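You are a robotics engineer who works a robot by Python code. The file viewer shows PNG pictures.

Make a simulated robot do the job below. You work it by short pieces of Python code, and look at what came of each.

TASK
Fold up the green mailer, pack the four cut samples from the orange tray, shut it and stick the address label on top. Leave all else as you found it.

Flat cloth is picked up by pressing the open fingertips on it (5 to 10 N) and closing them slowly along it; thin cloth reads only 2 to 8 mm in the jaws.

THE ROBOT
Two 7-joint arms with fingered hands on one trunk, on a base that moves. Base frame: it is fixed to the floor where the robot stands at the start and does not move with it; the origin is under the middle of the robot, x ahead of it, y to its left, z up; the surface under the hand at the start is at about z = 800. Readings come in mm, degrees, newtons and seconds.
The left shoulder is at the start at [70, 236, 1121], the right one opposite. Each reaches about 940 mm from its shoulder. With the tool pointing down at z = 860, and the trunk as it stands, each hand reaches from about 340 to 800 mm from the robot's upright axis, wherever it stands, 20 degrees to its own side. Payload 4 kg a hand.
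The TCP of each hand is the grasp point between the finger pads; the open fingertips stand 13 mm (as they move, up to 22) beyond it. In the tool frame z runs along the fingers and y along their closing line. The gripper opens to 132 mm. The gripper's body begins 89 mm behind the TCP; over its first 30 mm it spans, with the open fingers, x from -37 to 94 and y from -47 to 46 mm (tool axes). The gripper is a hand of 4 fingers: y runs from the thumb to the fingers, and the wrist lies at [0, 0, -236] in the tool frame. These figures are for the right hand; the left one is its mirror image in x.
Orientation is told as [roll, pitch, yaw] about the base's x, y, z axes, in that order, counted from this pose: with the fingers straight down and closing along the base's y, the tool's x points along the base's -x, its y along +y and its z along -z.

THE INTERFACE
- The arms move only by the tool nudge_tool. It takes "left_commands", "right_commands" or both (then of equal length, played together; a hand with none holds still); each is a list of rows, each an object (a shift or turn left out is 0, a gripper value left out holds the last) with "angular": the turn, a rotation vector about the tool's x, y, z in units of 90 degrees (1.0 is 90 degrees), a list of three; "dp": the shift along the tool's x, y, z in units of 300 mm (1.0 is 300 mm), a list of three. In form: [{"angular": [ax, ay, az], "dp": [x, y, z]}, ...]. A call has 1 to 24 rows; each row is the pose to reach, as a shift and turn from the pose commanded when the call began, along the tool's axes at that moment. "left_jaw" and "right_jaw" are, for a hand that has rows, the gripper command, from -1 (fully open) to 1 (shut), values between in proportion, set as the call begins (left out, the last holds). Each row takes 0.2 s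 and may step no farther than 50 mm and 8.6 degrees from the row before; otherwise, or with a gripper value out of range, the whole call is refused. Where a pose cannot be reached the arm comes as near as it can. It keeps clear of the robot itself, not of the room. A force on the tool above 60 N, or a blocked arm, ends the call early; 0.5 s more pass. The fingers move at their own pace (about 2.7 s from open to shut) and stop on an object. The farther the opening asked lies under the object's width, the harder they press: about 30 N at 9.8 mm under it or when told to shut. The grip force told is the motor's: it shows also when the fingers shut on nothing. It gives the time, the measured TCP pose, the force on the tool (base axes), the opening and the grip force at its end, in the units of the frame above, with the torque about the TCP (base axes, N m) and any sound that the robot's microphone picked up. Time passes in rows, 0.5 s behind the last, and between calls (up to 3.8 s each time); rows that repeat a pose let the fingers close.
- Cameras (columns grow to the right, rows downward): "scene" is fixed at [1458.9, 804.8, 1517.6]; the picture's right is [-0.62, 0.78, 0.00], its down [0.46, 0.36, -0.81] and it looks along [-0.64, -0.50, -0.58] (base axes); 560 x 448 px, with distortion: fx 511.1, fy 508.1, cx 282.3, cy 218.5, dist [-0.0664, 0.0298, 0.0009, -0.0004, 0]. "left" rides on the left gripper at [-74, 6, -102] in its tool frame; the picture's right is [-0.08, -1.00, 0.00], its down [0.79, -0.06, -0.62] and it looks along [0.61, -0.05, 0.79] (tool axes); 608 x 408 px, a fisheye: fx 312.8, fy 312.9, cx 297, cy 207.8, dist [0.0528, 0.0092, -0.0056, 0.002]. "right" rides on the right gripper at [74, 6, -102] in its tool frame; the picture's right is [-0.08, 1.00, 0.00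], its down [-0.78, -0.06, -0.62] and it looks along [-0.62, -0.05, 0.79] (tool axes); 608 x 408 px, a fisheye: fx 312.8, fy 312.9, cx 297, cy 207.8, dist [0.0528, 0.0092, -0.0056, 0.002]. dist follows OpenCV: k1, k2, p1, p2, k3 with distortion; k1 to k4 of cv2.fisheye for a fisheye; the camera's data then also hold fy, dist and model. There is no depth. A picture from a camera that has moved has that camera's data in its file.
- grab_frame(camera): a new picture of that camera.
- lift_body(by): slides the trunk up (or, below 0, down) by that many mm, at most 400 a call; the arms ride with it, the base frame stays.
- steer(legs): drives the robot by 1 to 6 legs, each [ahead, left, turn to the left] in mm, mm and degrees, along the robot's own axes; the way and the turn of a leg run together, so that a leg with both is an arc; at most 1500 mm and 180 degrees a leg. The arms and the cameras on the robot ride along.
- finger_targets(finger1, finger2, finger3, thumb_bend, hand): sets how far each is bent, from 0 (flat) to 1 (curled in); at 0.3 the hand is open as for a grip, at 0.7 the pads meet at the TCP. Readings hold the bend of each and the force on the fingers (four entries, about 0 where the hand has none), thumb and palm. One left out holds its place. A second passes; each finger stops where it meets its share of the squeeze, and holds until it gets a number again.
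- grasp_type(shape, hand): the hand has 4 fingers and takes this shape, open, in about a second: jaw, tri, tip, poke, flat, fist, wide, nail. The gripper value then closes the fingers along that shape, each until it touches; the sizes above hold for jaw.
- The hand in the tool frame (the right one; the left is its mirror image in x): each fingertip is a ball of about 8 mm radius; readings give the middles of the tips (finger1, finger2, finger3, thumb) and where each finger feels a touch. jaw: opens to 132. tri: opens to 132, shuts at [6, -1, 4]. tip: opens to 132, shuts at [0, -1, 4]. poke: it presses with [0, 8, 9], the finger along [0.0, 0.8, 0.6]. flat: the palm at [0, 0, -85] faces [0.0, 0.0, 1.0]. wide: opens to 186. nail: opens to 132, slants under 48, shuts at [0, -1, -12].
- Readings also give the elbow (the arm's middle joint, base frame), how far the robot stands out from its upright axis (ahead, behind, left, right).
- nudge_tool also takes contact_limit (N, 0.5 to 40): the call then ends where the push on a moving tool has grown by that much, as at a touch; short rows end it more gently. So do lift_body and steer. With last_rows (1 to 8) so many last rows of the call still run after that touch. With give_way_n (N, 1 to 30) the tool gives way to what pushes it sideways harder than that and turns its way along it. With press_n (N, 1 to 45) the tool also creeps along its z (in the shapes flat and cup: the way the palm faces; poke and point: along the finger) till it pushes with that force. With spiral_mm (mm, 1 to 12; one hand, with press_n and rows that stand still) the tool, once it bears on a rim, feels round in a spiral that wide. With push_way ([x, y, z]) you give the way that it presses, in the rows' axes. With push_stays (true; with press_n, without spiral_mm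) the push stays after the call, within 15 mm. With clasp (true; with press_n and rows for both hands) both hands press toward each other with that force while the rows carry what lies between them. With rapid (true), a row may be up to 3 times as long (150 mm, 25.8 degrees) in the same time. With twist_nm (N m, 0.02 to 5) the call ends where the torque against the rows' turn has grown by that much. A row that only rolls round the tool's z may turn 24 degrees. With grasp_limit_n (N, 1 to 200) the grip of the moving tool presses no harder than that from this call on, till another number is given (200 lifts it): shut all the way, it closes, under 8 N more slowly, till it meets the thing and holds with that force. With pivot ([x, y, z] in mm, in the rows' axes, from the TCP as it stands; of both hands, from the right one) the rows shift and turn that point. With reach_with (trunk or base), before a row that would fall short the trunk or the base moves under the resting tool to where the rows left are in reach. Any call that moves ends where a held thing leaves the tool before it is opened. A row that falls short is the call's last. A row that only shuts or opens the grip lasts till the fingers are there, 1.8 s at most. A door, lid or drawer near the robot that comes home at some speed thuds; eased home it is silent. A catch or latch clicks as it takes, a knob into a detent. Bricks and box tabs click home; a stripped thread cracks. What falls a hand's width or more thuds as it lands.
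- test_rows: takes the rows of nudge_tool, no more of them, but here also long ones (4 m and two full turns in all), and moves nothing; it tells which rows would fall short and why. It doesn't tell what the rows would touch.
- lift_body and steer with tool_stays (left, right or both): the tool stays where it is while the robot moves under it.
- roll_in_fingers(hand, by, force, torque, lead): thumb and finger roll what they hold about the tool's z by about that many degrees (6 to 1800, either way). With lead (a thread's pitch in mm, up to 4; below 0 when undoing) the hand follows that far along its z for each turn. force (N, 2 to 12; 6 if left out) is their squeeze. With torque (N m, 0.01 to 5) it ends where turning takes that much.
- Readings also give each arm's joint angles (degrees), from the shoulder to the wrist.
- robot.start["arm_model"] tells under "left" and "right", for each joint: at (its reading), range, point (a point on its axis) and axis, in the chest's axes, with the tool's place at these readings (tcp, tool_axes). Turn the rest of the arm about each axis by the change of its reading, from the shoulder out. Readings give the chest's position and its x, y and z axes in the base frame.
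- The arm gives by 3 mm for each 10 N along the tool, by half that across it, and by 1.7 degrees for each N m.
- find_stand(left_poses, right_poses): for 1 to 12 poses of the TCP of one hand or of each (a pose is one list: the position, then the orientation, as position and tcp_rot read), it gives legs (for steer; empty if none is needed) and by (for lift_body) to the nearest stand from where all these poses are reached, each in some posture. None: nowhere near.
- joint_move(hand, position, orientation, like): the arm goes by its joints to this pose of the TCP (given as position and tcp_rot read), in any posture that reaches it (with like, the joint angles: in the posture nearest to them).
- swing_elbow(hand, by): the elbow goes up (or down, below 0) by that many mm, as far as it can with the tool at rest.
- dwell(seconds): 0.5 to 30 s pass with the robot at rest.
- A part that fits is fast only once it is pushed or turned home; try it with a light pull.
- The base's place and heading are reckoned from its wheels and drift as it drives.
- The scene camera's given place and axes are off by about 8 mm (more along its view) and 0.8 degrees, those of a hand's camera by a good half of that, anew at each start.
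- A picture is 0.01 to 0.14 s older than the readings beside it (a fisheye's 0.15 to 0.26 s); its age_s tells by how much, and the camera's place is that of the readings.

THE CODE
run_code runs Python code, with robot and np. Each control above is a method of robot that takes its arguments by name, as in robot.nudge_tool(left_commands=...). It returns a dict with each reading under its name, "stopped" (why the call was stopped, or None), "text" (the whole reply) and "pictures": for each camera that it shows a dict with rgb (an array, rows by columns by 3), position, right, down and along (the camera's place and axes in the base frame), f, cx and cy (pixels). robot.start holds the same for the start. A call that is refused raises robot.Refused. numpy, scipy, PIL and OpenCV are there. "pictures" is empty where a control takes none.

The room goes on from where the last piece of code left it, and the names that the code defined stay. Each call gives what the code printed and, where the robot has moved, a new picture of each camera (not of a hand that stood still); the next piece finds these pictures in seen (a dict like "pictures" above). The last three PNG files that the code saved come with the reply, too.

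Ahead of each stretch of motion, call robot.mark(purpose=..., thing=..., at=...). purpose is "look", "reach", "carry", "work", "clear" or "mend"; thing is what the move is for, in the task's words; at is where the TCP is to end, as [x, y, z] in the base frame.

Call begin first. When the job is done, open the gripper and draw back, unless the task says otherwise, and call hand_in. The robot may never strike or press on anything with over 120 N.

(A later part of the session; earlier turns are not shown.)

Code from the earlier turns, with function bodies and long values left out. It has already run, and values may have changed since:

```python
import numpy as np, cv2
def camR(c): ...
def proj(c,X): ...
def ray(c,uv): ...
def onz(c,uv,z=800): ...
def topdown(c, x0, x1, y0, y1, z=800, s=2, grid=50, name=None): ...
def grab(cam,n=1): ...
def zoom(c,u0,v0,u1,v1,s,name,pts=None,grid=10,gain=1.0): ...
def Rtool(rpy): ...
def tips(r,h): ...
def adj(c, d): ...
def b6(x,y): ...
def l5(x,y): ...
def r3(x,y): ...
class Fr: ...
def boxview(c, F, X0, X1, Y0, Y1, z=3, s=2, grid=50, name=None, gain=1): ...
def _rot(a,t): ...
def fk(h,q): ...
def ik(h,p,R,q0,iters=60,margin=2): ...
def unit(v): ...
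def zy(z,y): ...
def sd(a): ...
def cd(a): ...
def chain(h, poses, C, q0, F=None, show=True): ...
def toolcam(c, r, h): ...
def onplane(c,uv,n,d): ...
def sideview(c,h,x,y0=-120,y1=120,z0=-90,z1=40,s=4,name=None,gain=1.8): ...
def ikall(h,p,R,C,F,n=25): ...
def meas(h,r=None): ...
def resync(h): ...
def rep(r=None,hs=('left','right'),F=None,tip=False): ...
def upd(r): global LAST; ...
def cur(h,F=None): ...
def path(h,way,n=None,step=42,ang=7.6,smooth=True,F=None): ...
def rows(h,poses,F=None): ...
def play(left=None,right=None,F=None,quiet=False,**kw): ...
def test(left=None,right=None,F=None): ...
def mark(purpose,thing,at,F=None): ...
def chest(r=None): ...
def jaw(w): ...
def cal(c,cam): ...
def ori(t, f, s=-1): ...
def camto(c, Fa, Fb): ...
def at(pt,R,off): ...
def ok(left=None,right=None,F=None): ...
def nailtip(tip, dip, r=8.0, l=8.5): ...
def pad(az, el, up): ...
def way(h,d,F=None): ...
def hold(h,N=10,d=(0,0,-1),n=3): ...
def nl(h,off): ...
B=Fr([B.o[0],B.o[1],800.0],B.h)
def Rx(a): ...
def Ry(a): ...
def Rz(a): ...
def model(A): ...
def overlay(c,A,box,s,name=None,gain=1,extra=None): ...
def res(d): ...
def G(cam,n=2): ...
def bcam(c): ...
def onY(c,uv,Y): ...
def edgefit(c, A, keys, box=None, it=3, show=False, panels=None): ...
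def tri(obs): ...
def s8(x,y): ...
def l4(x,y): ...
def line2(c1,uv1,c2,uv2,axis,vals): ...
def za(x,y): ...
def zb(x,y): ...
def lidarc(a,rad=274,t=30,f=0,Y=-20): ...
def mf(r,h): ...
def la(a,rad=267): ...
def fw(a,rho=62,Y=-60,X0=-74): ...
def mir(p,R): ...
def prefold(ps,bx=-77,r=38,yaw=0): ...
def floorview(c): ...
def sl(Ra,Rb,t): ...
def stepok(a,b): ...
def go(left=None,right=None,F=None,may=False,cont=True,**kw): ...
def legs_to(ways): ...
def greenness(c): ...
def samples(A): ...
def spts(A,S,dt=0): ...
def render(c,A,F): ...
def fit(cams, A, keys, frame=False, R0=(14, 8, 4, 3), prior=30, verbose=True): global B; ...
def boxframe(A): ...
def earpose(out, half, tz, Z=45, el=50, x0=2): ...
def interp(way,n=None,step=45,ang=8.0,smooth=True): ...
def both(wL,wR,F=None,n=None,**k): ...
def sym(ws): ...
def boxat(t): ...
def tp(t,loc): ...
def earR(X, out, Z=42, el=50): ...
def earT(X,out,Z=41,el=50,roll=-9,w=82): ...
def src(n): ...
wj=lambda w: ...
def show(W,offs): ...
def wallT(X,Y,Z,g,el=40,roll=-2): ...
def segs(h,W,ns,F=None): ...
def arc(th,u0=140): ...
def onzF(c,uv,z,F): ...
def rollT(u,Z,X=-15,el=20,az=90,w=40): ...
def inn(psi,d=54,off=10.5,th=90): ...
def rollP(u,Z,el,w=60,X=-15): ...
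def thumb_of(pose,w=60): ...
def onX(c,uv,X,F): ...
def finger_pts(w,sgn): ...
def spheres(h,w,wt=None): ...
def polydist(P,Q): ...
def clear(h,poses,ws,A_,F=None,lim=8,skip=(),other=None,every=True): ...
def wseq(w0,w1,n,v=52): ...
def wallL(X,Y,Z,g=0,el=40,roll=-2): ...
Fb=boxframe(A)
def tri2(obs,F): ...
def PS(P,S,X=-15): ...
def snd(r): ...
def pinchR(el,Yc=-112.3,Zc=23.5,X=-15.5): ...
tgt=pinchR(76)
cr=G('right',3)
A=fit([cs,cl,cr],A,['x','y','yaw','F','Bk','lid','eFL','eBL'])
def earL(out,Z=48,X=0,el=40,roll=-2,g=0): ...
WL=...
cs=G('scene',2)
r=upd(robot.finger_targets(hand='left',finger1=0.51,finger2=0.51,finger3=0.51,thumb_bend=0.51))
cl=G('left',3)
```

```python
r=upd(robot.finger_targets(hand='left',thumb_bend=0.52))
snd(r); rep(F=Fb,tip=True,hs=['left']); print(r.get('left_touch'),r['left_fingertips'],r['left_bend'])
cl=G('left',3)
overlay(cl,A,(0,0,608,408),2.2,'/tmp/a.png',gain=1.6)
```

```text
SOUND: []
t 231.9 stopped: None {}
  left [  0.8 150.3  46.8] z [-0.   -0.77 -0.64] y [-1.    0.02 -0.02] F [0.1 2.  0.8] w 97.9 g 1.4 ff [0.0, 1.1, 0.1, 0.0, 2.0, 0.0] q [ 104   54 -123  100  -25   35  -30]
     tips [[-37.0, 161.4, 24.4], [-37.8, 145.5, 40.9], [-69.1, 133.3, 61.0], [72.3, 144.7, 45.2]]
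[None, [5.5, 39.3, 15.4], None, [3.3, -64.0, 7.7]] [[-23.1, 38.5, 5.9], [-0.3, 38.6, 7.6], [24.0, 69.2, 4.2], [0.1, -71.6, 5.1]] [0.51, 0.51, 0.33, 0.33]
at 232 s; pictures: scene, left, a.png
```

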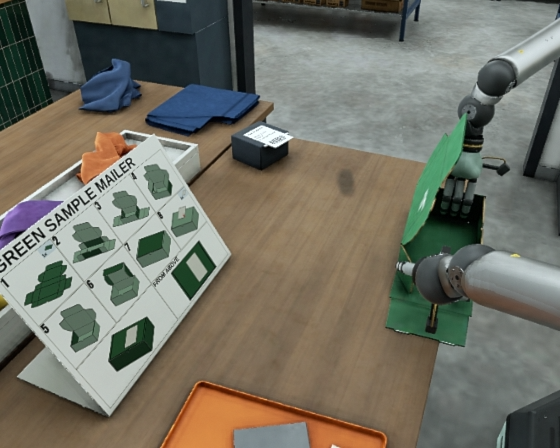

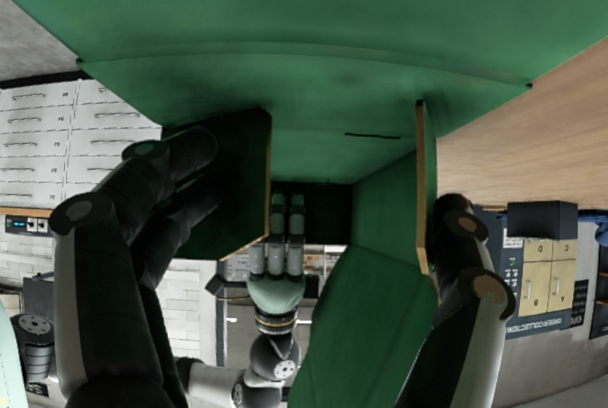

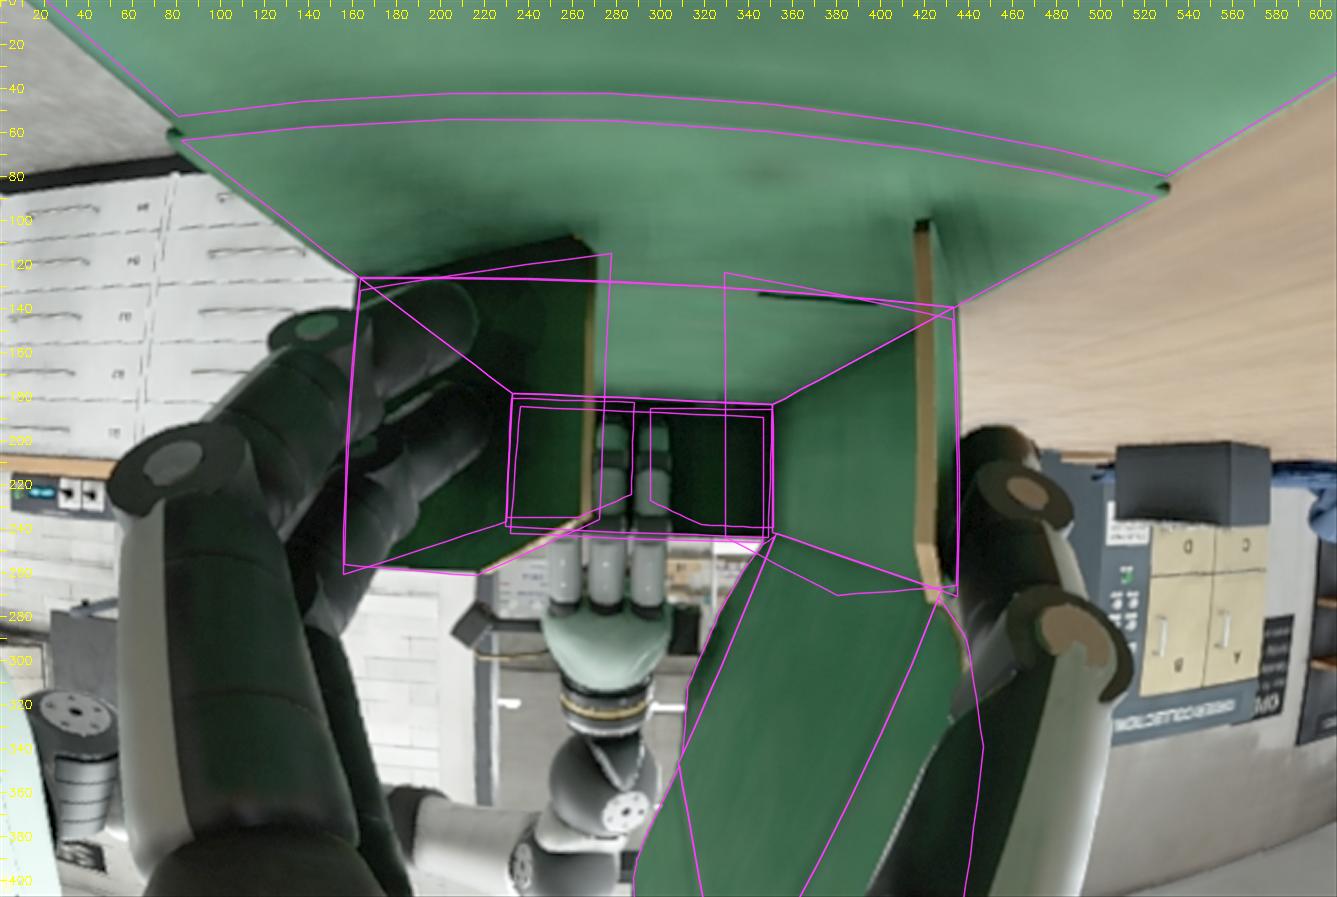

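```python
r=upd(robot.dwell(seconds=0.5))
snd(r); rep(F=Fb,tip=True,hs=['left']); print(r.get('left_touch'),r['left_fingertips'],r['left_bend'])
cl=G('left',3)
overlay(cl,A,(0,0,608,408),2.2,'/tmp/a.png',gain=1.6)
```

```text
SOUND: []
t 232.4 stopped: None {}
  left [  0.7 150.3  46.7] z [-0.   -0.77 -0.64] y [-1.    0.02 -0.02] F [0.8 1.8 1.2] w 97.8 g 1.7 ff [0.0, 1.0, 0.1, 0.1, 2.0, 0.1] q [ 104   54 -123  100  -25   35  -30]
     tips [[-37.1, 161.4, 24.3], [-38.2, 145.6, 42.1], [-69.3, 133.4, 61.0], [72.2, 144.6, 45.0]]
[None, [5.9, 39.7, 15.9], None, [2.9, -63.9, 8.4]] [[-23.1, 38.5, 5.9], [0.6, 38.8, 6.7], [24.0, 69.2, 4.2], [0.1, -71.6, 5.1]] [0.51, 0.51, 0.33, 0.33]
at 232 s; pictures: scene, a.png
```

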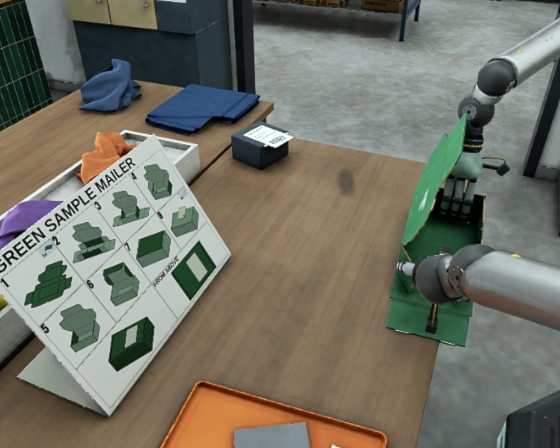

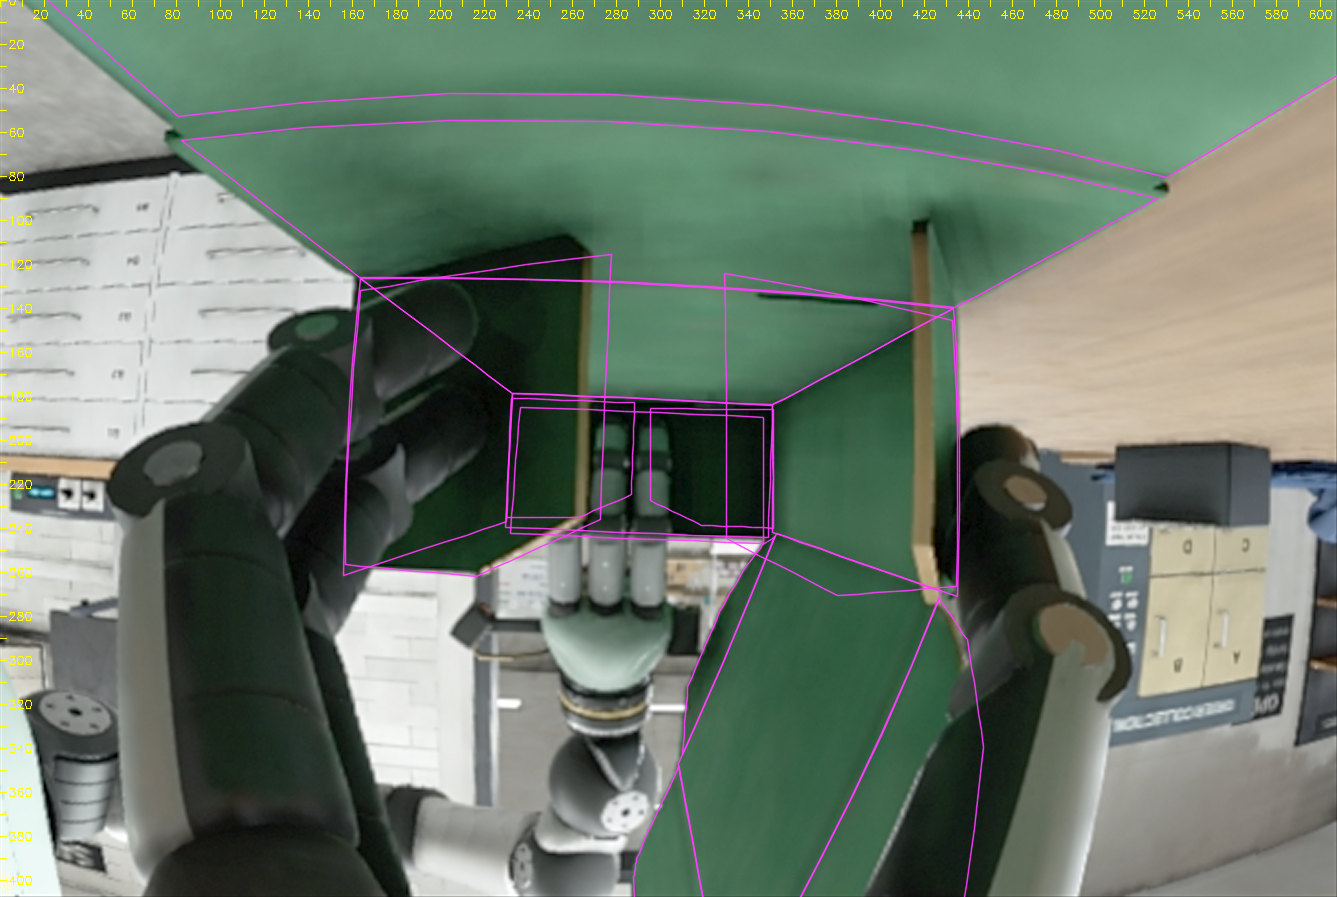

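```python
r=upd(robot.finger_targets(hand='left',finger3=0.51))
rep(F=Fb,tip=True,hs=['left']); print(r.get('left_touch'),r['left_fingertips'],r['left_bend'])
ft=np.array(r['left_fingertips'])
if ft[2][1]<46:
    c=(ft[3][1]+ft[2][1])/2
    WL=[earL(34,45,X=c*0.5),earL(32,45,X=c),earL(24,45,X=c),earL(15,45,X=c),earL(7,45,X=c),earL(0,45,X=c),earL(-8,45,X=c),earL(-16,45,X=c),earL(-24,45,X=c),earL(-32,45,X=c)]
    mark('work','left ears of the mailer',WL[-1][0],Fb)
    r=go(left=WL,F=Fb)
    rep(F=Fb,tip=True); print(r.get('left_touch'),r['left_fingertips'],r['left_bend'])
    A.update(eFL=165,eBL=165)
cl=G('left',3); cs=G('scene',2)
overlay(cl,A,(0,0,608,408),2.2,'/tmp/a.png',gain=1.6)
overlay(cs,A,(370,90,520,360),4,'/tmp/c.png',gain=1.4)
```

```text
t 233.7 stopped: None {}
  left [  0.6 150.4  47. ] z [-0.01 -0.77 -0.64] y [-1.    0.03 -0.02] F [0.6 2.1 0.6] w 97.9 g 1.6 ff [0.0, 0.0, 1.2, 0.0, 1.8, 0.0] q [ 104   54 -123  100  -25   35  -30]
     tips [[-37.1, 161.6, 24.7], [-35.8, 145.9, 42.7], [-37.4, 131.1, 58.8], [72.1, 144.6, 45.3]]
[None, None, [28.3, 38.9, 17.0], [2.6, -64.0, 7.7]] [[-23.1, 38.5, 5.9], [0.8, 36.4, 6.4], [22.6, 37.3, 7.5], [0.1, -71.6, 5.1]] [0.51, 0.53, 0.52, 0.34]
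t 236.2 stopped: None {}
  left [-18.9  85.6  47.7] z [-0.01 -0.77 -0.64] y [-1.    0.03 -0.02] F [ 1.5  1.3 -0.3] w 93.6 g 1.9 ff [0.9, 0.0, 2.1, 0.0, 0.7, 0.0] q [ 101   50 -118  104  -24   27  -24]
t 236.2 stopped: None {}
  left [-18.9  85.6  47.7] z [-0.01 -0.77 -0.64] y [-1.    0.03 -0.02] F [ 1.5  1.3 -0.3] w 93.6 g 1.9 ff [0.9, 0.0, 2.1, 0.0, 0.7, 0.0] q [ 101   50 -118  104  -24   27  -24]
     tips [[-57.5, 97.9, 26.2], [-55.3, 81.2, 43.6], [-61.4, 69.3, 63.1], [48.2, 78.6, 45.0]]
  right [ -16.1 -116.9   26.2] z [-0.    0.23 -0.97] y [-0.    0.97  0.23] F [-2.2 -3.3  7.9] w 9.1 g 30.2 ff [8.5, 10.0, 11.1, 0.0, 32.5, 0.0] q [ 112   33 -122   99  -56   21   65]
     tips [[-39.0, -109.3, 25.1], [-15.9, -108.1, 24.8], [6.9, -106.8, 25.8], [-15.8, -128.2, 20.1]]
[[-27.9, 41.7, 15.3], None, [24.3, 63.3, -13.6], [5.5, -75.6, 13.2]] [[-23.1, 39.3, 4.8], [0.8, 36.4, 6.4], [23.6, 41.8, 3.1], [0.3, -67.2, 6.5]] [0.51, 0.53, 0.5, 0.34]
at 237 s; pictures: scene, left, a.png, c.png
```

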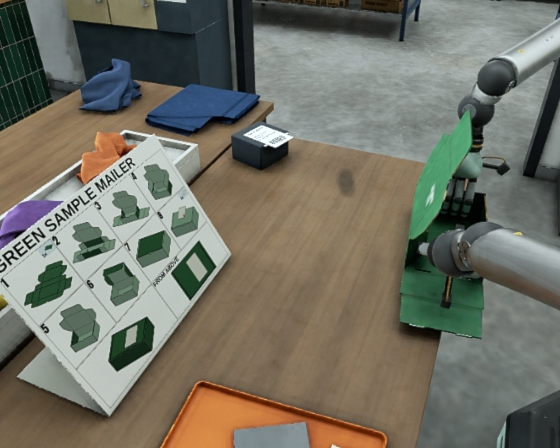

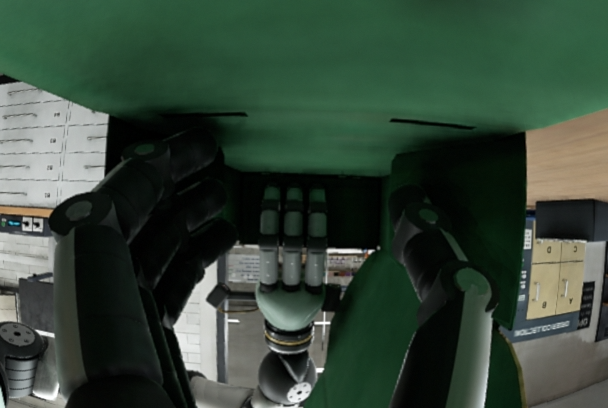

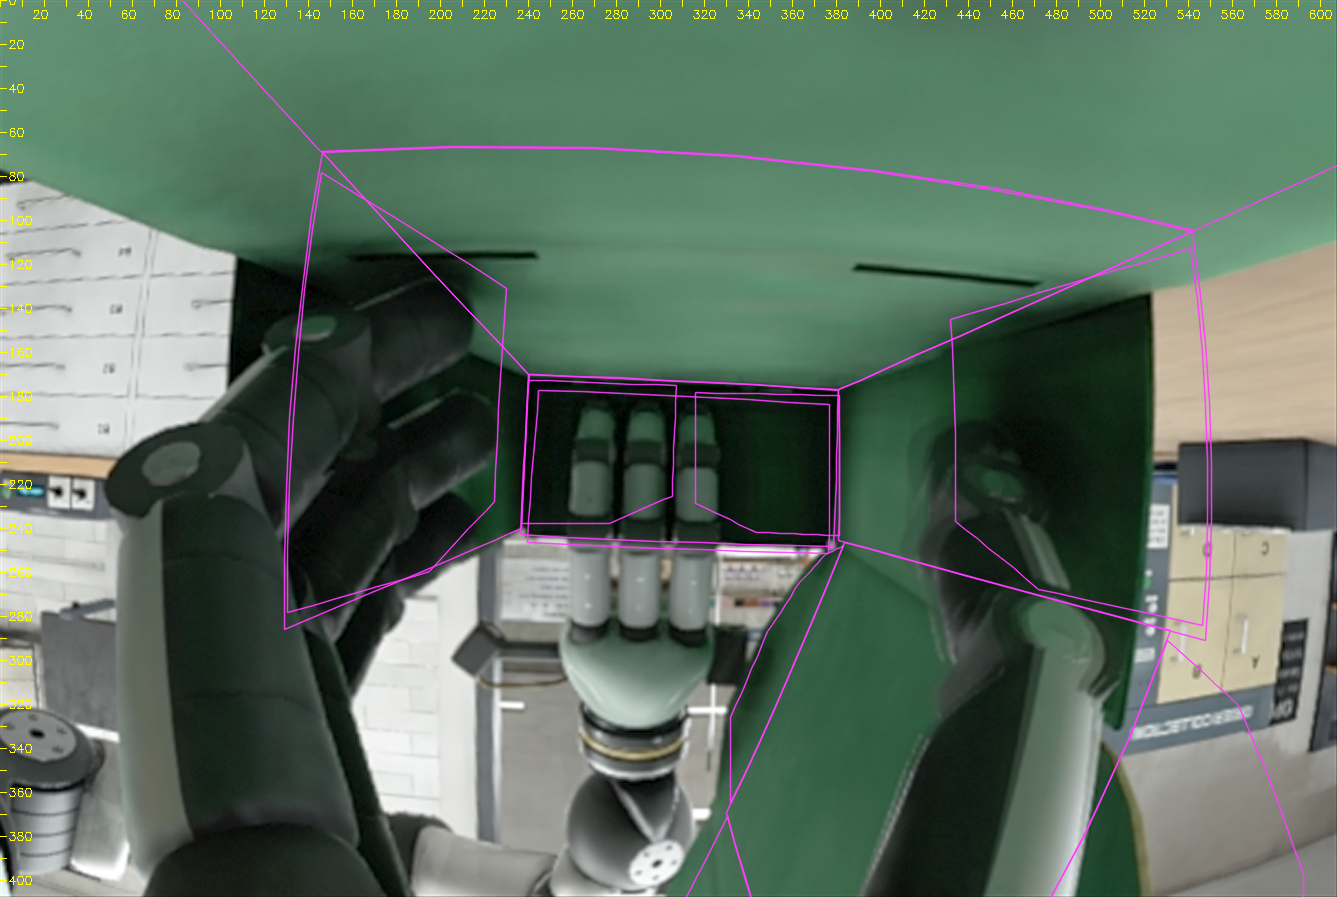

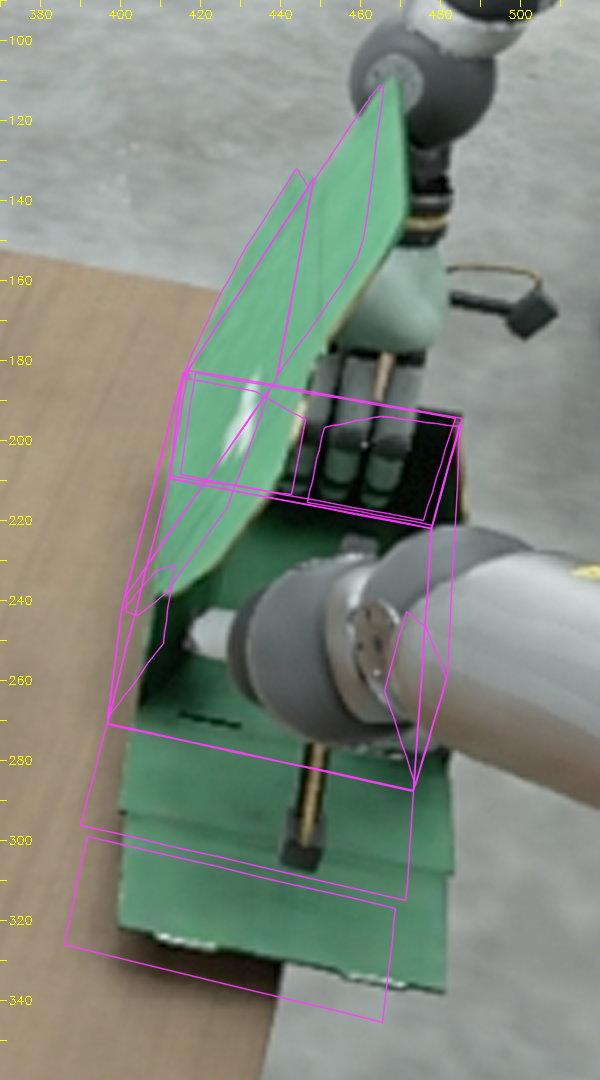

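```python
c=-18
WL=[earL(-32,41,X=c+2),earL(-32,37,X=c+5),earL(-32,33,X=c+8),earL(-32,30.5,X=c+11)]
mark('mend','the mailer, tipped at its left end',WL[-1][0],Fb)
r=go(left=WL,F=Fb)
rep(F=Fb,tip=True); print(r.get('left_touch'),r['left_fingertips'],r['left_bend'])
cl=G('left',3); cs=G('scene',3); cr=G('right',3)
A=fit([cs,cl,cr],A,['x','y','yaw','F','Bk','lid'])
overlay(cl,A,(0,0,608,408),2.2,'/tmp/a.png',gain=1.6)
overlay(cr,A,(0,0,608,408),2.2,'/tmp/b.png',gain=1.6)
overlay(cs,A,(370,90,520,360),4,'/tmp/c.png',gain=1.4)
```

```text
t 238.5 stopped: None {}
  left [-8.9 85.3 34.1] z [-0.01 -0.77 -0.64] y [-1.    0.03 -0.02] F [-0.9 -1.4  4.8] w 75.2 g 2.0 ff [3.4, 0.0, 0.6, 0.0, 0.6, 0.1] q [  99   48 -118  101  -23   28  -25]
t 238.5 stopped: None {}
  left [-8.9 85.3 34.1] z [-0.01 -0.77 -0.64] y [-1.    0.03 -0.02] F [-0.9 -1.4  4.8] w 75.2 g 2.0 ff [3.4, 0.0, 0.6, 0.0, 0.6, 0.1] q [  99   48 -118  101  -23   28  -25]
     tips [[-47.5, 97.4, 12.6], [-45.3, 80.9, 30.0], [-43.8, 66.3, 46.8], [38.3, 76.4, 28.8]]
  right [ -15.7 -116.8   24.4] z [-0.    0.23 -0.97] y [-0.01  0.97  0.23] F [-1.1 -0.2  7.8] w 9.3 g 30.6 ff [9.8, 11.9, 11.2, 0.0, 33.2, 0.1] q [ 112   33 -122   98  -56   21   65]
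     tips [[-38.6, -108.0, 23.2], [-15.6, -108.0, 23.0], [7.5, -106.2, 22.9], [-15.5, -128.1, 18.4]]
[[-28.1, 41.1, 14.4], None, [25.8, 53.9, -7.2], [6.1, -54.6, 17.8]] [[-23.1, 39.3, 4.8], [0.8, 36.4, 6.4], [23.0, 34.2, 6.8], [0.2, -47.3, 9.7]] [0.51, 0.53, 0.54, 0.59]
{'x': -93.1, 'y': -29.9, 'yaw': 8.1, 'F': 94.1, 'Bk': 86.7, 'lid': 24.8} n [215, 31, 84] rms 0.97
at 239 s; pictures: scene, left, a.png, b.png, c.png
```

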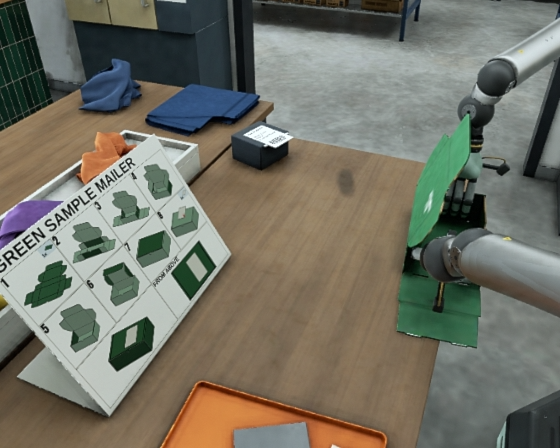

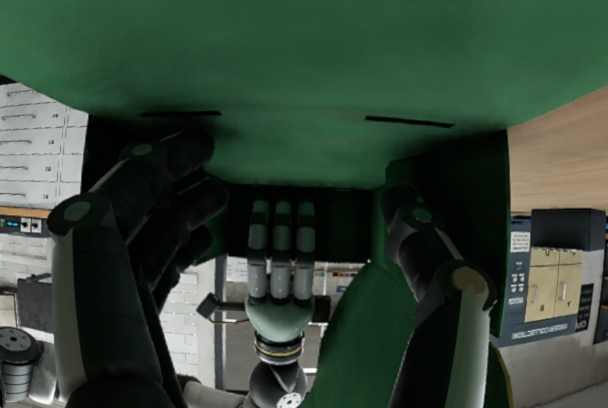

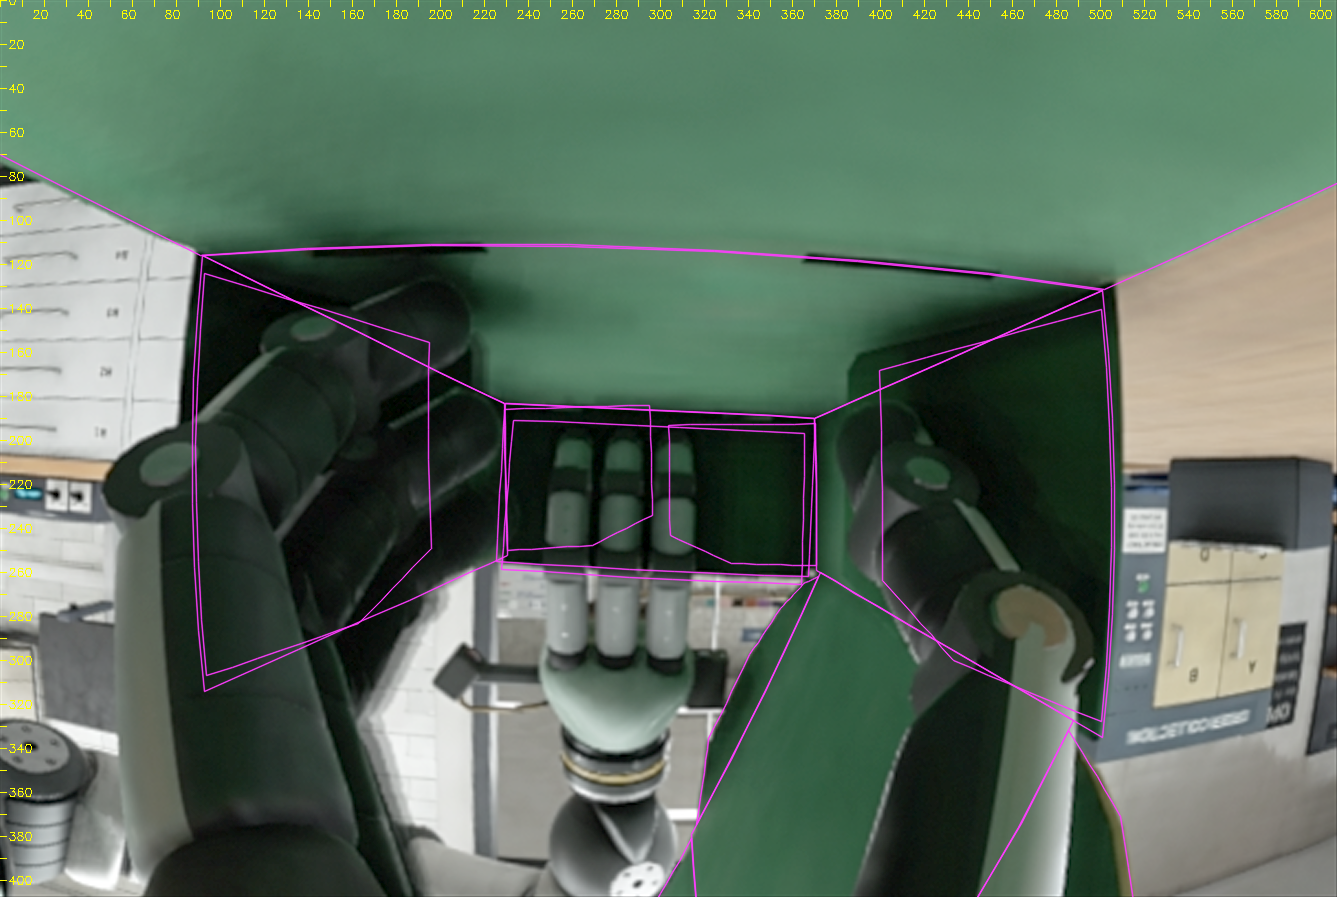

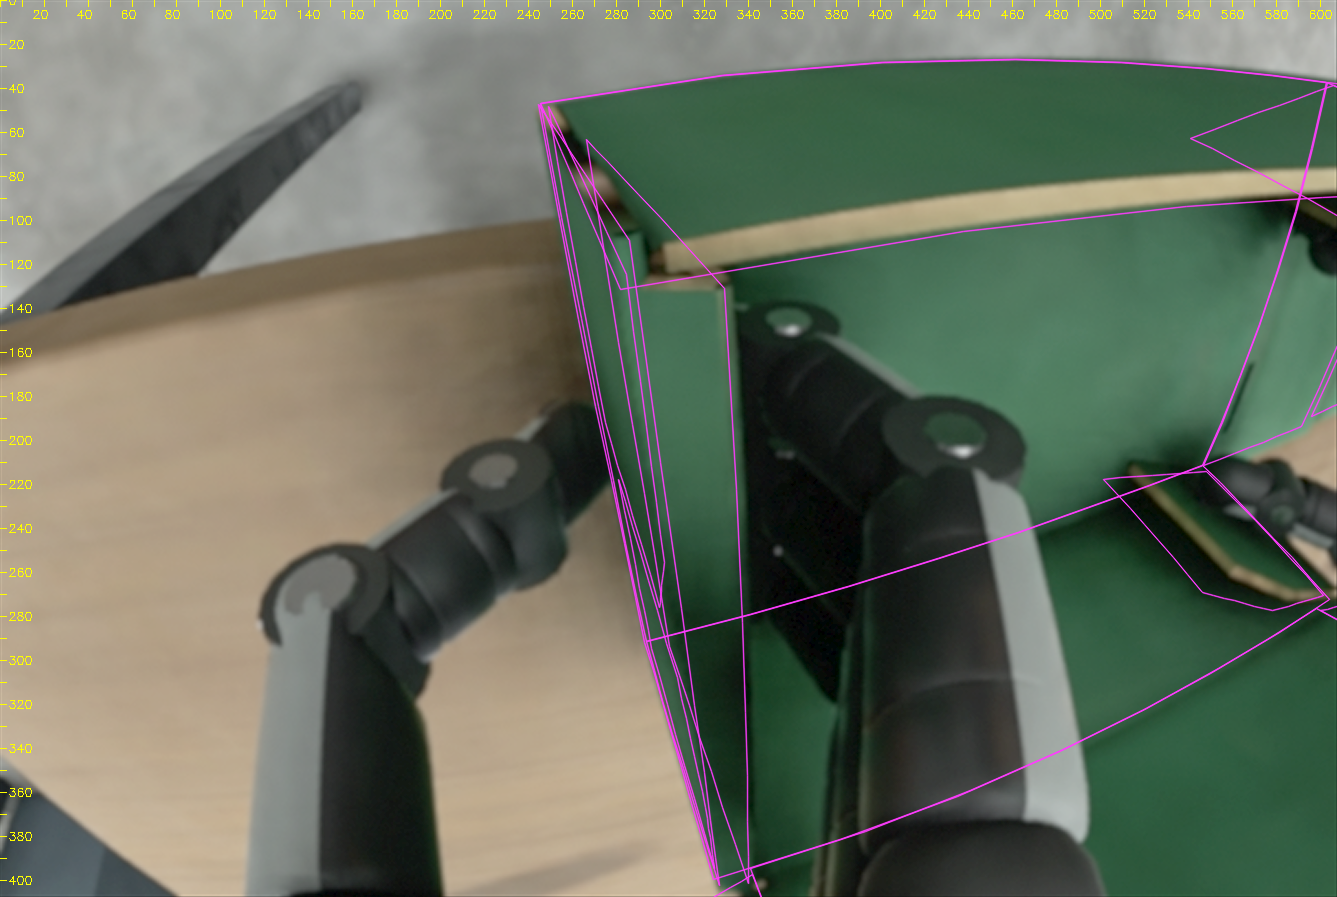

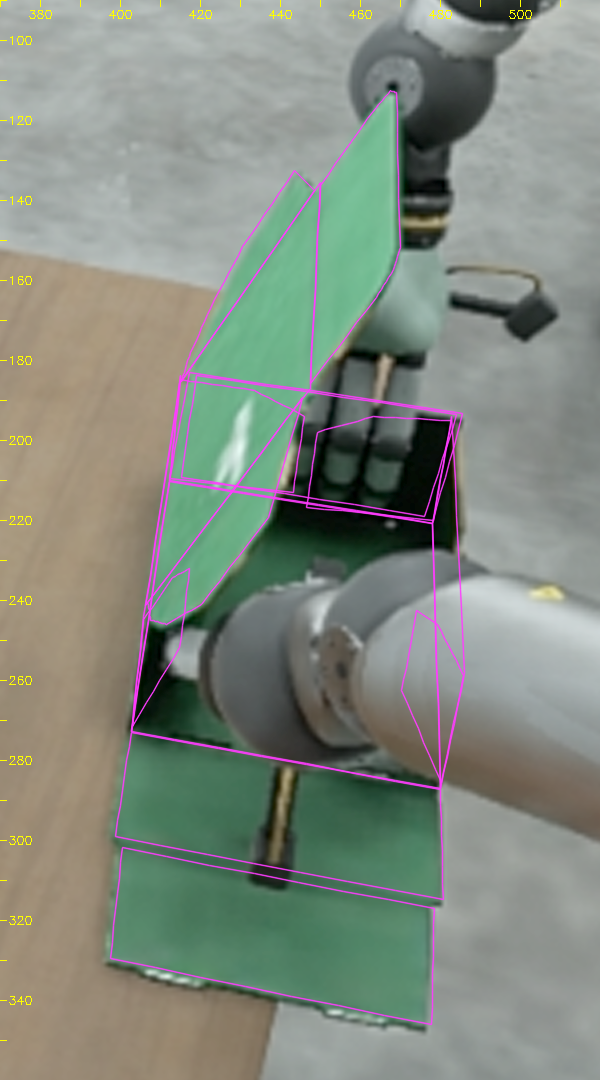

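```python
A.update(F=90,Bk=88,lid=23.5,eFL=88,eBL=86); Fb=boxframe(A)
rep(F=Fb,tip=True)
zoom(cr,260,80,380,420,3.5,'/tmp/a.png',gain=1.6)
for uv in ((289,131),(325,132),(333,131),(335,250),(338,330)): print(uv,onzF(cr,uv,85,Fb).round(1))
def thumbL(X,Y,Z,el=40,roll=-14,g=0,w=140):
    R=Rz(g)@zy([0,cd(el),-sd(el)],[-1,0,0])@Rz(roll); f=finger_pts(w,-1)[0]; return mir(*at([X,-Y,Z],R,[0,f[0],f[1]]))
pre=thumbL(38,-110,104)
p,R=cur('left',Fb); print(p)
W1=[earL(-22,42,X=0),earL(-8,45,X=0),earL(8,47,X=0),earL(22,54,X=-3),earL(30,80,X=-12)]
W2=[earL(20,118,X=-26,roll=-4),earL(-60,122,X=-36,roll=-8),thumbL(38,-60,116,roll=-12),pre]
P1=path('left',W1,F=Fb,step=18); P2=interp([W1[-1]]+W2,step=35)
oth=[(cur('right',Fb),9)]
clear('left',P1,70,A,other=oth,skip=('eFL','eBL'))
clear('left',P2,wseq(70,140,len(P2)),A,other=oth)
clear('left',[thumbL(38,-110,92)],140,A,other=oth,lim=20)
print(ok(left=P1+P2,F=Fb))
```

```text
t 238.5 stopped: None {}
  left [ 1.9 88.3 34.1] z [-0.04 -0.77 -0.64] y [-1.    0.07 -0.02] F [-1.  -1.3  4.8] w 75.2 g 2.0 ff [3.4, 0.0, 0.6, 0.0, 0.6, 0.1] q [  99   48 -118  101  -23   28  -25]
     tips [[-36.1, 102.2, 12.6], [-34.7, 85.5, 30.0], [-33.8, 70.9, 46.8], [48.7, 77.3, 28.8]]
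  right [ -13.9 -113.2   24.4] z [ 0.01  0.23 -0.97] y [0.04 0.97 0.23] F [-1.2 -0.2  7.8] w 9.3 g 30.6 ff [9.8, 11.9, 11.2, 0.0, 33.2, 0.1] q [ 112   33 -122   98  -56   21   65]
     tips [[-36.4, -103.5, 23.2], [-13.4, -104.5, 23.0], [9.8, -103.7, 22.9], [-14.2, -124.6, 18.4]]
(289, 131) [[ -75.1 -116.6   85. ]]
(325, 132) [[ -73.8 -111.    85. ]]
(333, 131) [[ -73.7 -109.7   85. ]]
(335, 250) [[ -47.2 -110.5   85. ]]
(338, 330) [[ -13.3 -110.6   85. ]]
[ 3.8 89.  33.1]
0 [ 0 99 46] w70 
1 [  0 117  48] w70 
2 [ -1 135  53] w70 
3 [ -6 145  66] w70 
4 [-12 148  83] w70 
0 [-22 144 112] w80 dL:th.7 5
1 [-31 119 123] w91 dL:th.7 7
2 [-34  88 124] w101 
3 [-36  56 125] w112 
4 [-38  25 122] w122 
5 [-40  -6 115] w132 
6 [-40 -36 107] w140 
7 [-40 -66  99] w140 tuck:wrist -1; hands:th.0/f3.10 13
8 [-40 -96  90] w140 tuck:wrist -1; hands:th.3/f3.11 2
0 [-40 -96  78] w140 wF:f1.8 4; eBR:th.0 11; lid:wrist 18; tuck:wrist 4; sR:th.0 5; iR:th.0 1; hands:th.4/f3.10 -0
True
at 239 s; pictures: scene, a.png
```

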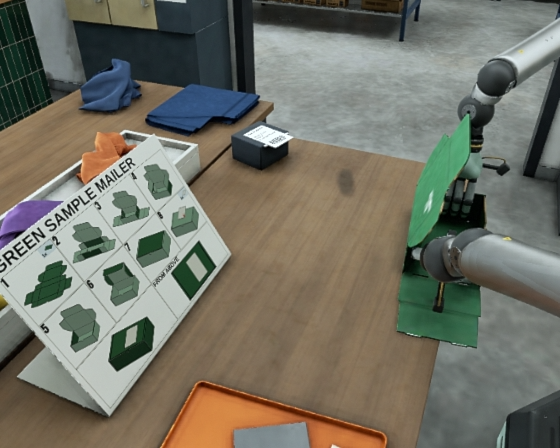

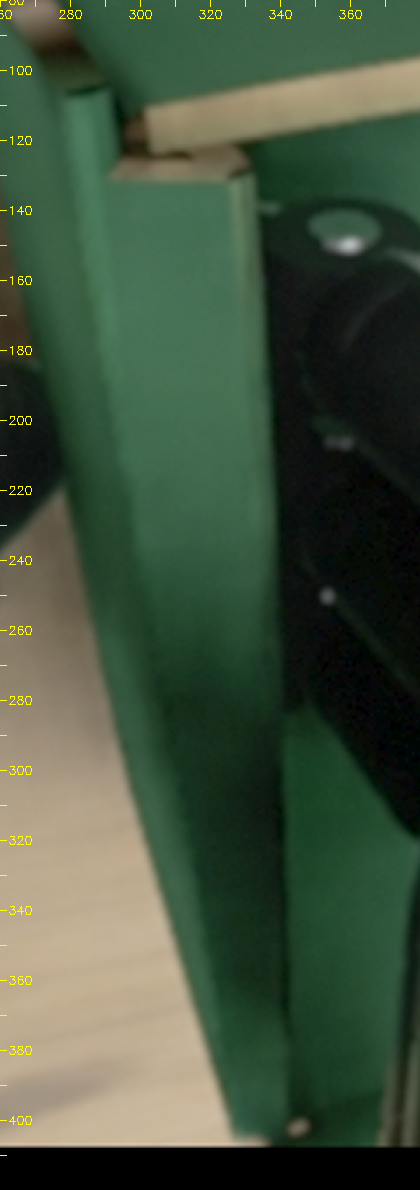

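```python
def minclear(h,pose,w,A_,skip=(),other=None,F=None,M=None):
    F=F or Fb; M=M or {k:F.l(B.w(v)) for k,v in model(A_).items() if k not in skip}
    S,N=spheres(h,w); P=pose[0]+S[:,:3]@pose[1].T; out={}
    for k,Q in M.items(): out[k]=(polydist(P,Q)-S[:,3]-1.5).min()
    if other is not None:
        (p2,R2),w2=other; S2,N2=spheres('left' if h=='right' else 'right',w2); P2=p2+S2[:,:3]@R2.T
        out['hands']=(np.linalg.norm(P[:,None]-P2[None],axis=2)-S[:,3,None]-S2[None,:,3]).min()
    return out
M={k:Fb.l(B.w(v)) for k,v in model(A).items() if k in ('wF','wB','lid','tuck','dR','eFL','eBL')}
res=[]
import itertools
for X,w,el,roll,g in itertools.product((50,54,58),(140,150,160,175),(28,34,40),(-8,-14,-20),(-8,0,8)):
    o=minclear('left',thumbL(X,-111,92,el,roll,g,w),w,A,other=oth[0],M=M); res.append((min(o.values()),X,w,el,roll,g,{k:round(v) for k,v in o.items() if v<25}))
res.sort(key=lambda x:-x[0])
for x in res[:8]: print(x)
```

```text
(np.float64(5.366271852989211), 50, 160, 34, -8, 0, {'wF': 7, 'wB': 24, 'lid': 12, 'tuck': 11, 'dR': 11, 'hands': 5})
(np.float64(4.929180691640713), 54, 150, 34, -8, -8, {'wF': 8, 'wB': 20, 'lid': 8, 'dR': 8, 'hands': 5})
(np.float64(4.848027856355319), 54, 175, 34, -8, 0, {'wF': 8, 'wB': 20, 'lid': 8, 'tuck': 17, 'dR': 8, 'hands': 5})
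(np.float64(4.743791933929515), 54, 160, 34, -8, 0, {'wF': 5, 'wB': 20, 'lid': 8, 'tuck': 8, 'dR': 8, 'hands': 9})
(np.float64(4.653464679978601), 54, 175, 40, -8, 0, {'wF': 14, 'wB': 20, 'lid': 8, 'tuck': 9, 'dR': 8, 'hands': 5})
(np.float64(4.341874051394591), 50, 150, 34, -8, 0, {'wF': 4, 'wB': 24, 'lid': 10, 'tuck': 6, 'dR': 11, 'hands': 8})
(np.float64(4.3236252676420115), 54, 160, 40, -14, -8, {'wF': 5, 'wB': 20, 'lid': 8, 'tuck': 25, 'dR': 8, 'hands': 4})
(np.float64(4.04865741839437), 54, 160, 34, -8, -8, {'wF': 9, 'wB': 20, 'lid': 8, 'dR': 8, 'hands': 4})
at 239 s; pictures: none, as the robot has not moved
```

```python
TP=lambda Z,Y=-111: thumbL(54,Y,Z,35,-7,0,162)
W2=[earL(18,118,X=-32,roll=-4),earL(-60,120,X=-46,roll=-6),thumbL(46,-60,112,36,-7,0,162),TP(103)]
W1=[earL(-22,42,X=1),earL(-8,45,X=0),earL(8,47,X=0),earL(22,54,X=-4),earL(30,80,X=-16)]
P1=path('left',W1,F=Fb,step=14); P2=interp([W1[-1]]+W2,step=28)
clear('left',P2,wseq(70,162,len(P2)),A,other=oth)
print(ok(left=P1+P2+[TP(90)],F=Fb))
mark('clear','left ears of the mailer',W1[-1][0],Fb)
r=go(left=P1,F=Fb,left_jaw=wj(70))
rep(F=Fb,tip=True); print(r['left_fingertips'])
cl=G('left',3); cs=G('scene',3); cr=G('right',3)
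A=fit([cs,cl,cr],A,['x','y','yaw','F','Bk','lid'])
overlay(cl,A,(0,0,608,408),2.2,'/tmp/a.png',gain=1.6)
overlay(cs,A,(370,90,520,360),4,'/tmp/c.png',gain=1.4)
```

```text
0 [-25 144 108] w80 
1 [-36 127 121] w91 
2 [-42 101 122] w101 
3 [-45  75 123] w112 
4 [-46  48 122] w122 
5 [-46  21 119] w132 
6 [-46  -5 112] w143 
7 [-46 -31 106] w153 
8 [-45 -57 100] w162 lid:th.0 8
9 [-43 -84  95] w162 lid:th.0 7; tuck:wrist 6
10 [ -37 -109   90] w162 lid:th.0 4; tuck:wrist 3; dR:th.0 3; hands:th.5/f3.11 11
True
t 241.0 stopped: None {}
  left [-17.3 148.6  82.3] z [-0.   -0.77 -0.64] y [-1.    0.02 -0.02] F [ 0.1  0.6 -0.6] w 69.0 g 0.1 ff [0.1, 0.0, 0.1, 0.0, 0.0, 0.0] q [ 109   60 -120  110  -28   30  -24]
t 241.0 stopped: None {}
  left [-17.3 148.6  82.3] z [-0.   -0.77 -0.64] y [-1.    0.02 -0.02] F [ 0.1  0.6 -0.6] w 69.0 g 0.1 ff [0.1, 0.0, 0.1, 0.0, 0.0, 0.0] q [ 109   60 -120  110  -28   30  -24]
     tips [[-59.1, 160.0, 61.1], [-59.5, 145.7, 77.4], [-60.7, 130.9, 95.8], [26.4, 144.2, 80.7]]
  right [ -13.8 -113.6   24.6] z [ 0.01  0.23 -0.97] y [0.04 0.97 0.23] F [ 0.3 -2.2  8. ] w 8.7 g 29.9 ff [8.7, 10.4, 10.3, 0.0, 31.0, 0.1] q [ 112   33 -122   98  -56   22   64]
     tips [[-36.2, -103.8, 23.5], [-13.2, -104.9, 23.2], [9.9, -104.2, 23.1], [-14.0, -124.9, 18.5]]
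[[-22.3, 42.5, 5.0], [-0.7, 42.2, 5.5], [23.0, 42.7, 5.1], [0.3, -43.7, 4.3]]
{'x': -92.4, 'y': -30.7, 'yaw': 8.1, 'F': 93.1, 'Bk': 87.5, 'lid': 24.3} n [211, 37, 94] rms 0.99
at 241 s; pictures: scene, left, a.png, c.png
```

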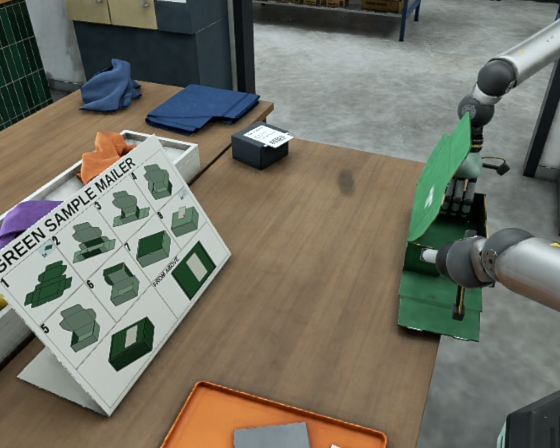

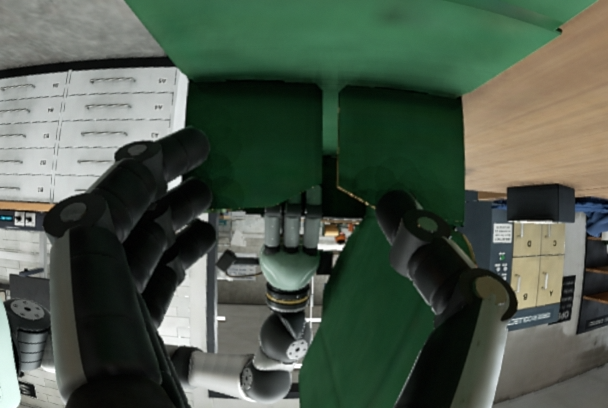

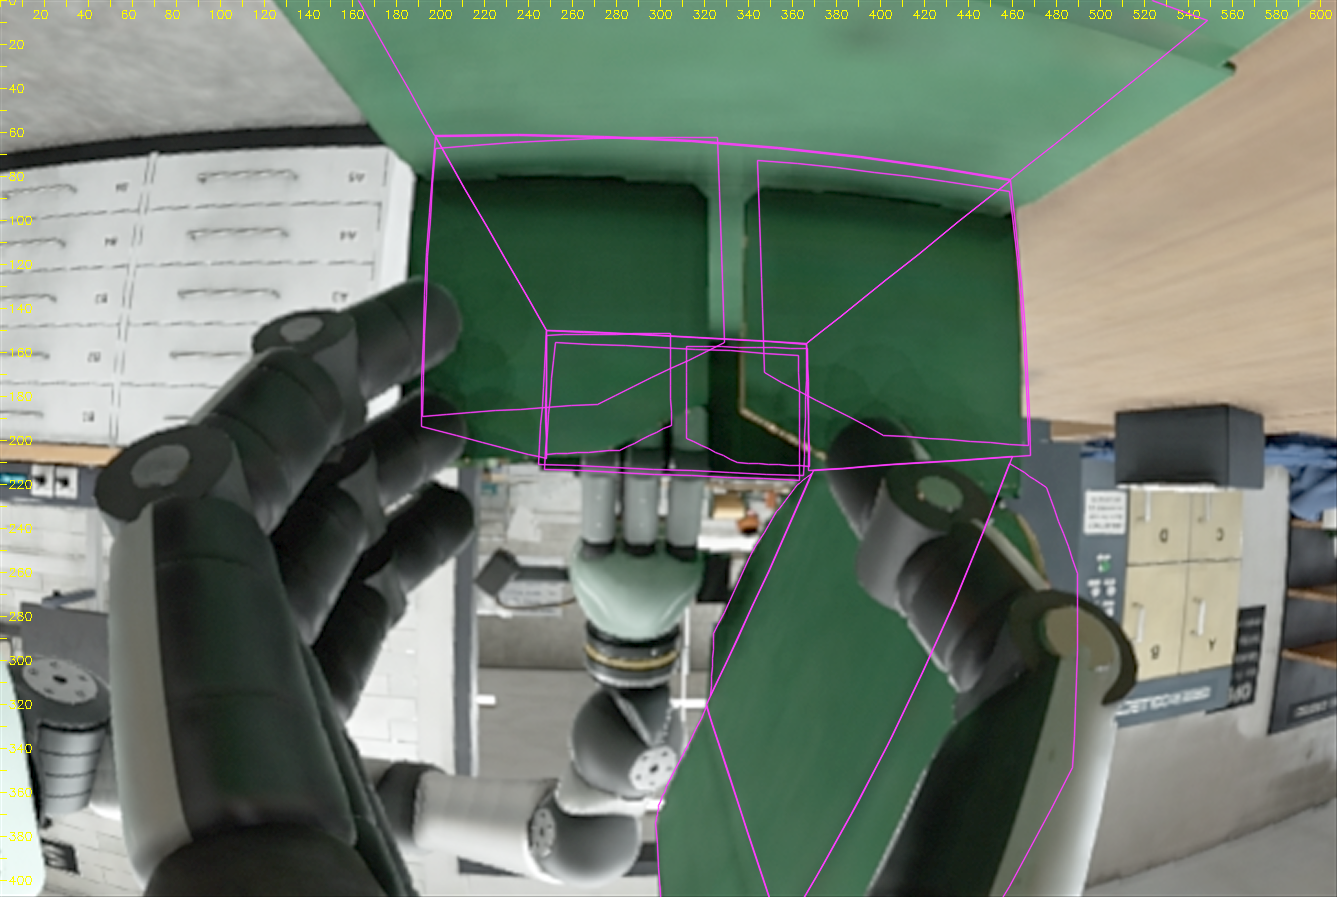

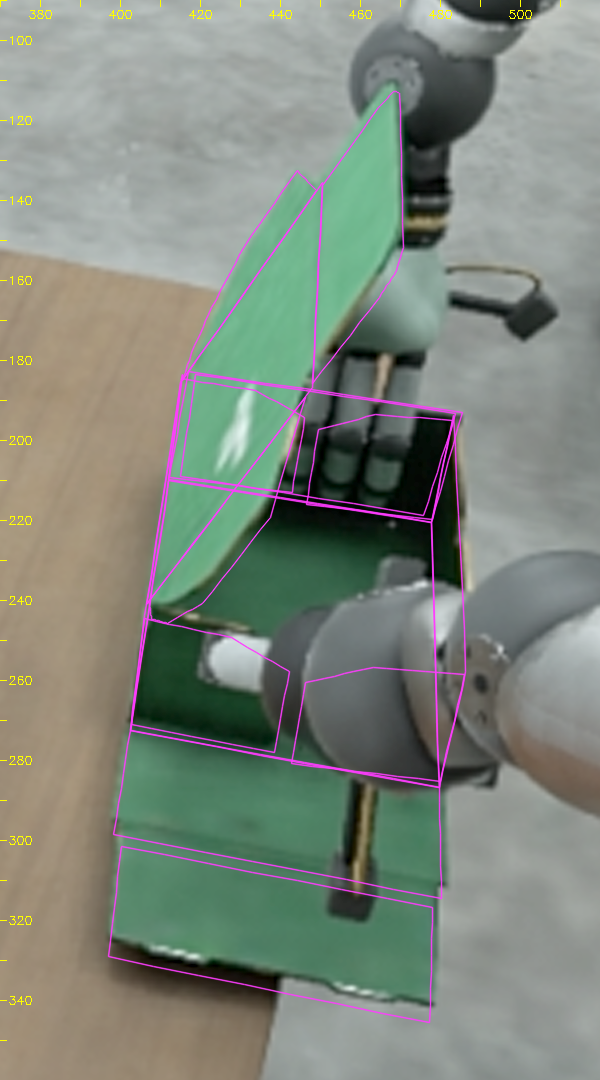

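```python
W2=[earL(18,122,X=-32,roll=-4),earL(-60,124,X=-47,roll=-6),thumbL(45,-60,114,36,-7,0,162),thumbL(52,-109,103,35,-7,0,162)]
P2=path('left',W2,F=Fb,step=28)
mark('reach','top of the right side wall',W2[-1][0],Fb)
r=go(left=P2,right=[cur('right',Fb)],F=Fb,left_jaw=wj(162),right_jaw=1,grasp_limit_n=7)
snd(r); rep(F=Fb,tip=True); print(r['left_fingertips'],r.get('left_touch'))
cl=G('left',5); cs=G('scene',3); cr=G('right',4)
overlay(cl,A,(0,0,608,408),2.2,'/tmp/a.png',gain=2)
overlay(cr,A,(0,0,608,408),2.2,'/tmp/b.png',gain=1.8)
overlay(cs,A,(370,90,520,360),4,'/tmp/c.png',gain=1.4)
```

```text
t 244.2 stopped: None {}
  left [ -39.4 -107.4   90.8] z [-0.   -0.82 -0.57] y [-0.99  0.07 -0.1 ] F [-0.   0.2  0. ] w 163.0 g 0.1 ff [0.0, 0.1, 0.0, 0.0, 0.1, 0.1] q [  98   28 -111  104  -17   10  -10]
  right [ -13.7 -112.6   25.1] z [ 0.01  0.24 -0.97] y [0.04 0.97 0.24] F [0.  0.  4.8] w 10.7 g 7.1 ff [1.3, 2.4, 3.0, 0.1, 6.4, 0.1] q [ 112   33 -122   98  -56   21   64]
SOUND: []
t 244.2 stopped: None {}
  left [ -39.4 -107.4   90.8] z [-0.   -0.82 -0.57] y [-0.99  0.07 -0.1 ] F [-0.   0.2  0. ] w 163.0 g 0.1 ff [0.0, 0.1, 0.0, 0.0, 0.1, 0.1] q [  98   28 -111  104  -17   10  -10]
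     tips [[-125.1, -85.1, 66.2], [-127.0, -97.5, 84.3], [-130.5, -110.9, 103.4], [50.4, -108.3, 102.9]]
  right [ -13.7 -112.6   25.1] z [ 0.01  0.24 -0.97] y [0.04 0.97 0.24] F [0.  0.  4.8] w 10.7 g 7.1 ff [1.3, 2.4, 3.0, 0.1, 6.4, 0.1] q [ 112   33 -122   98  -56   21   64]
     tips [[-35.8, -101.3, 23.6], [-13.4, -102.5, 24.1], [9.5, -101.7, 23.8], [-14.5, -124.7, 19.8]]
[[-22.3, 89.0, -3.8], [-0.3, 88.3, -4.0], [23.3, 88.9, -4.0], [-0.5, -90.4, -6.5]] None
at 244 s; pictures: scene, left, a.png, b.png, c.png
```

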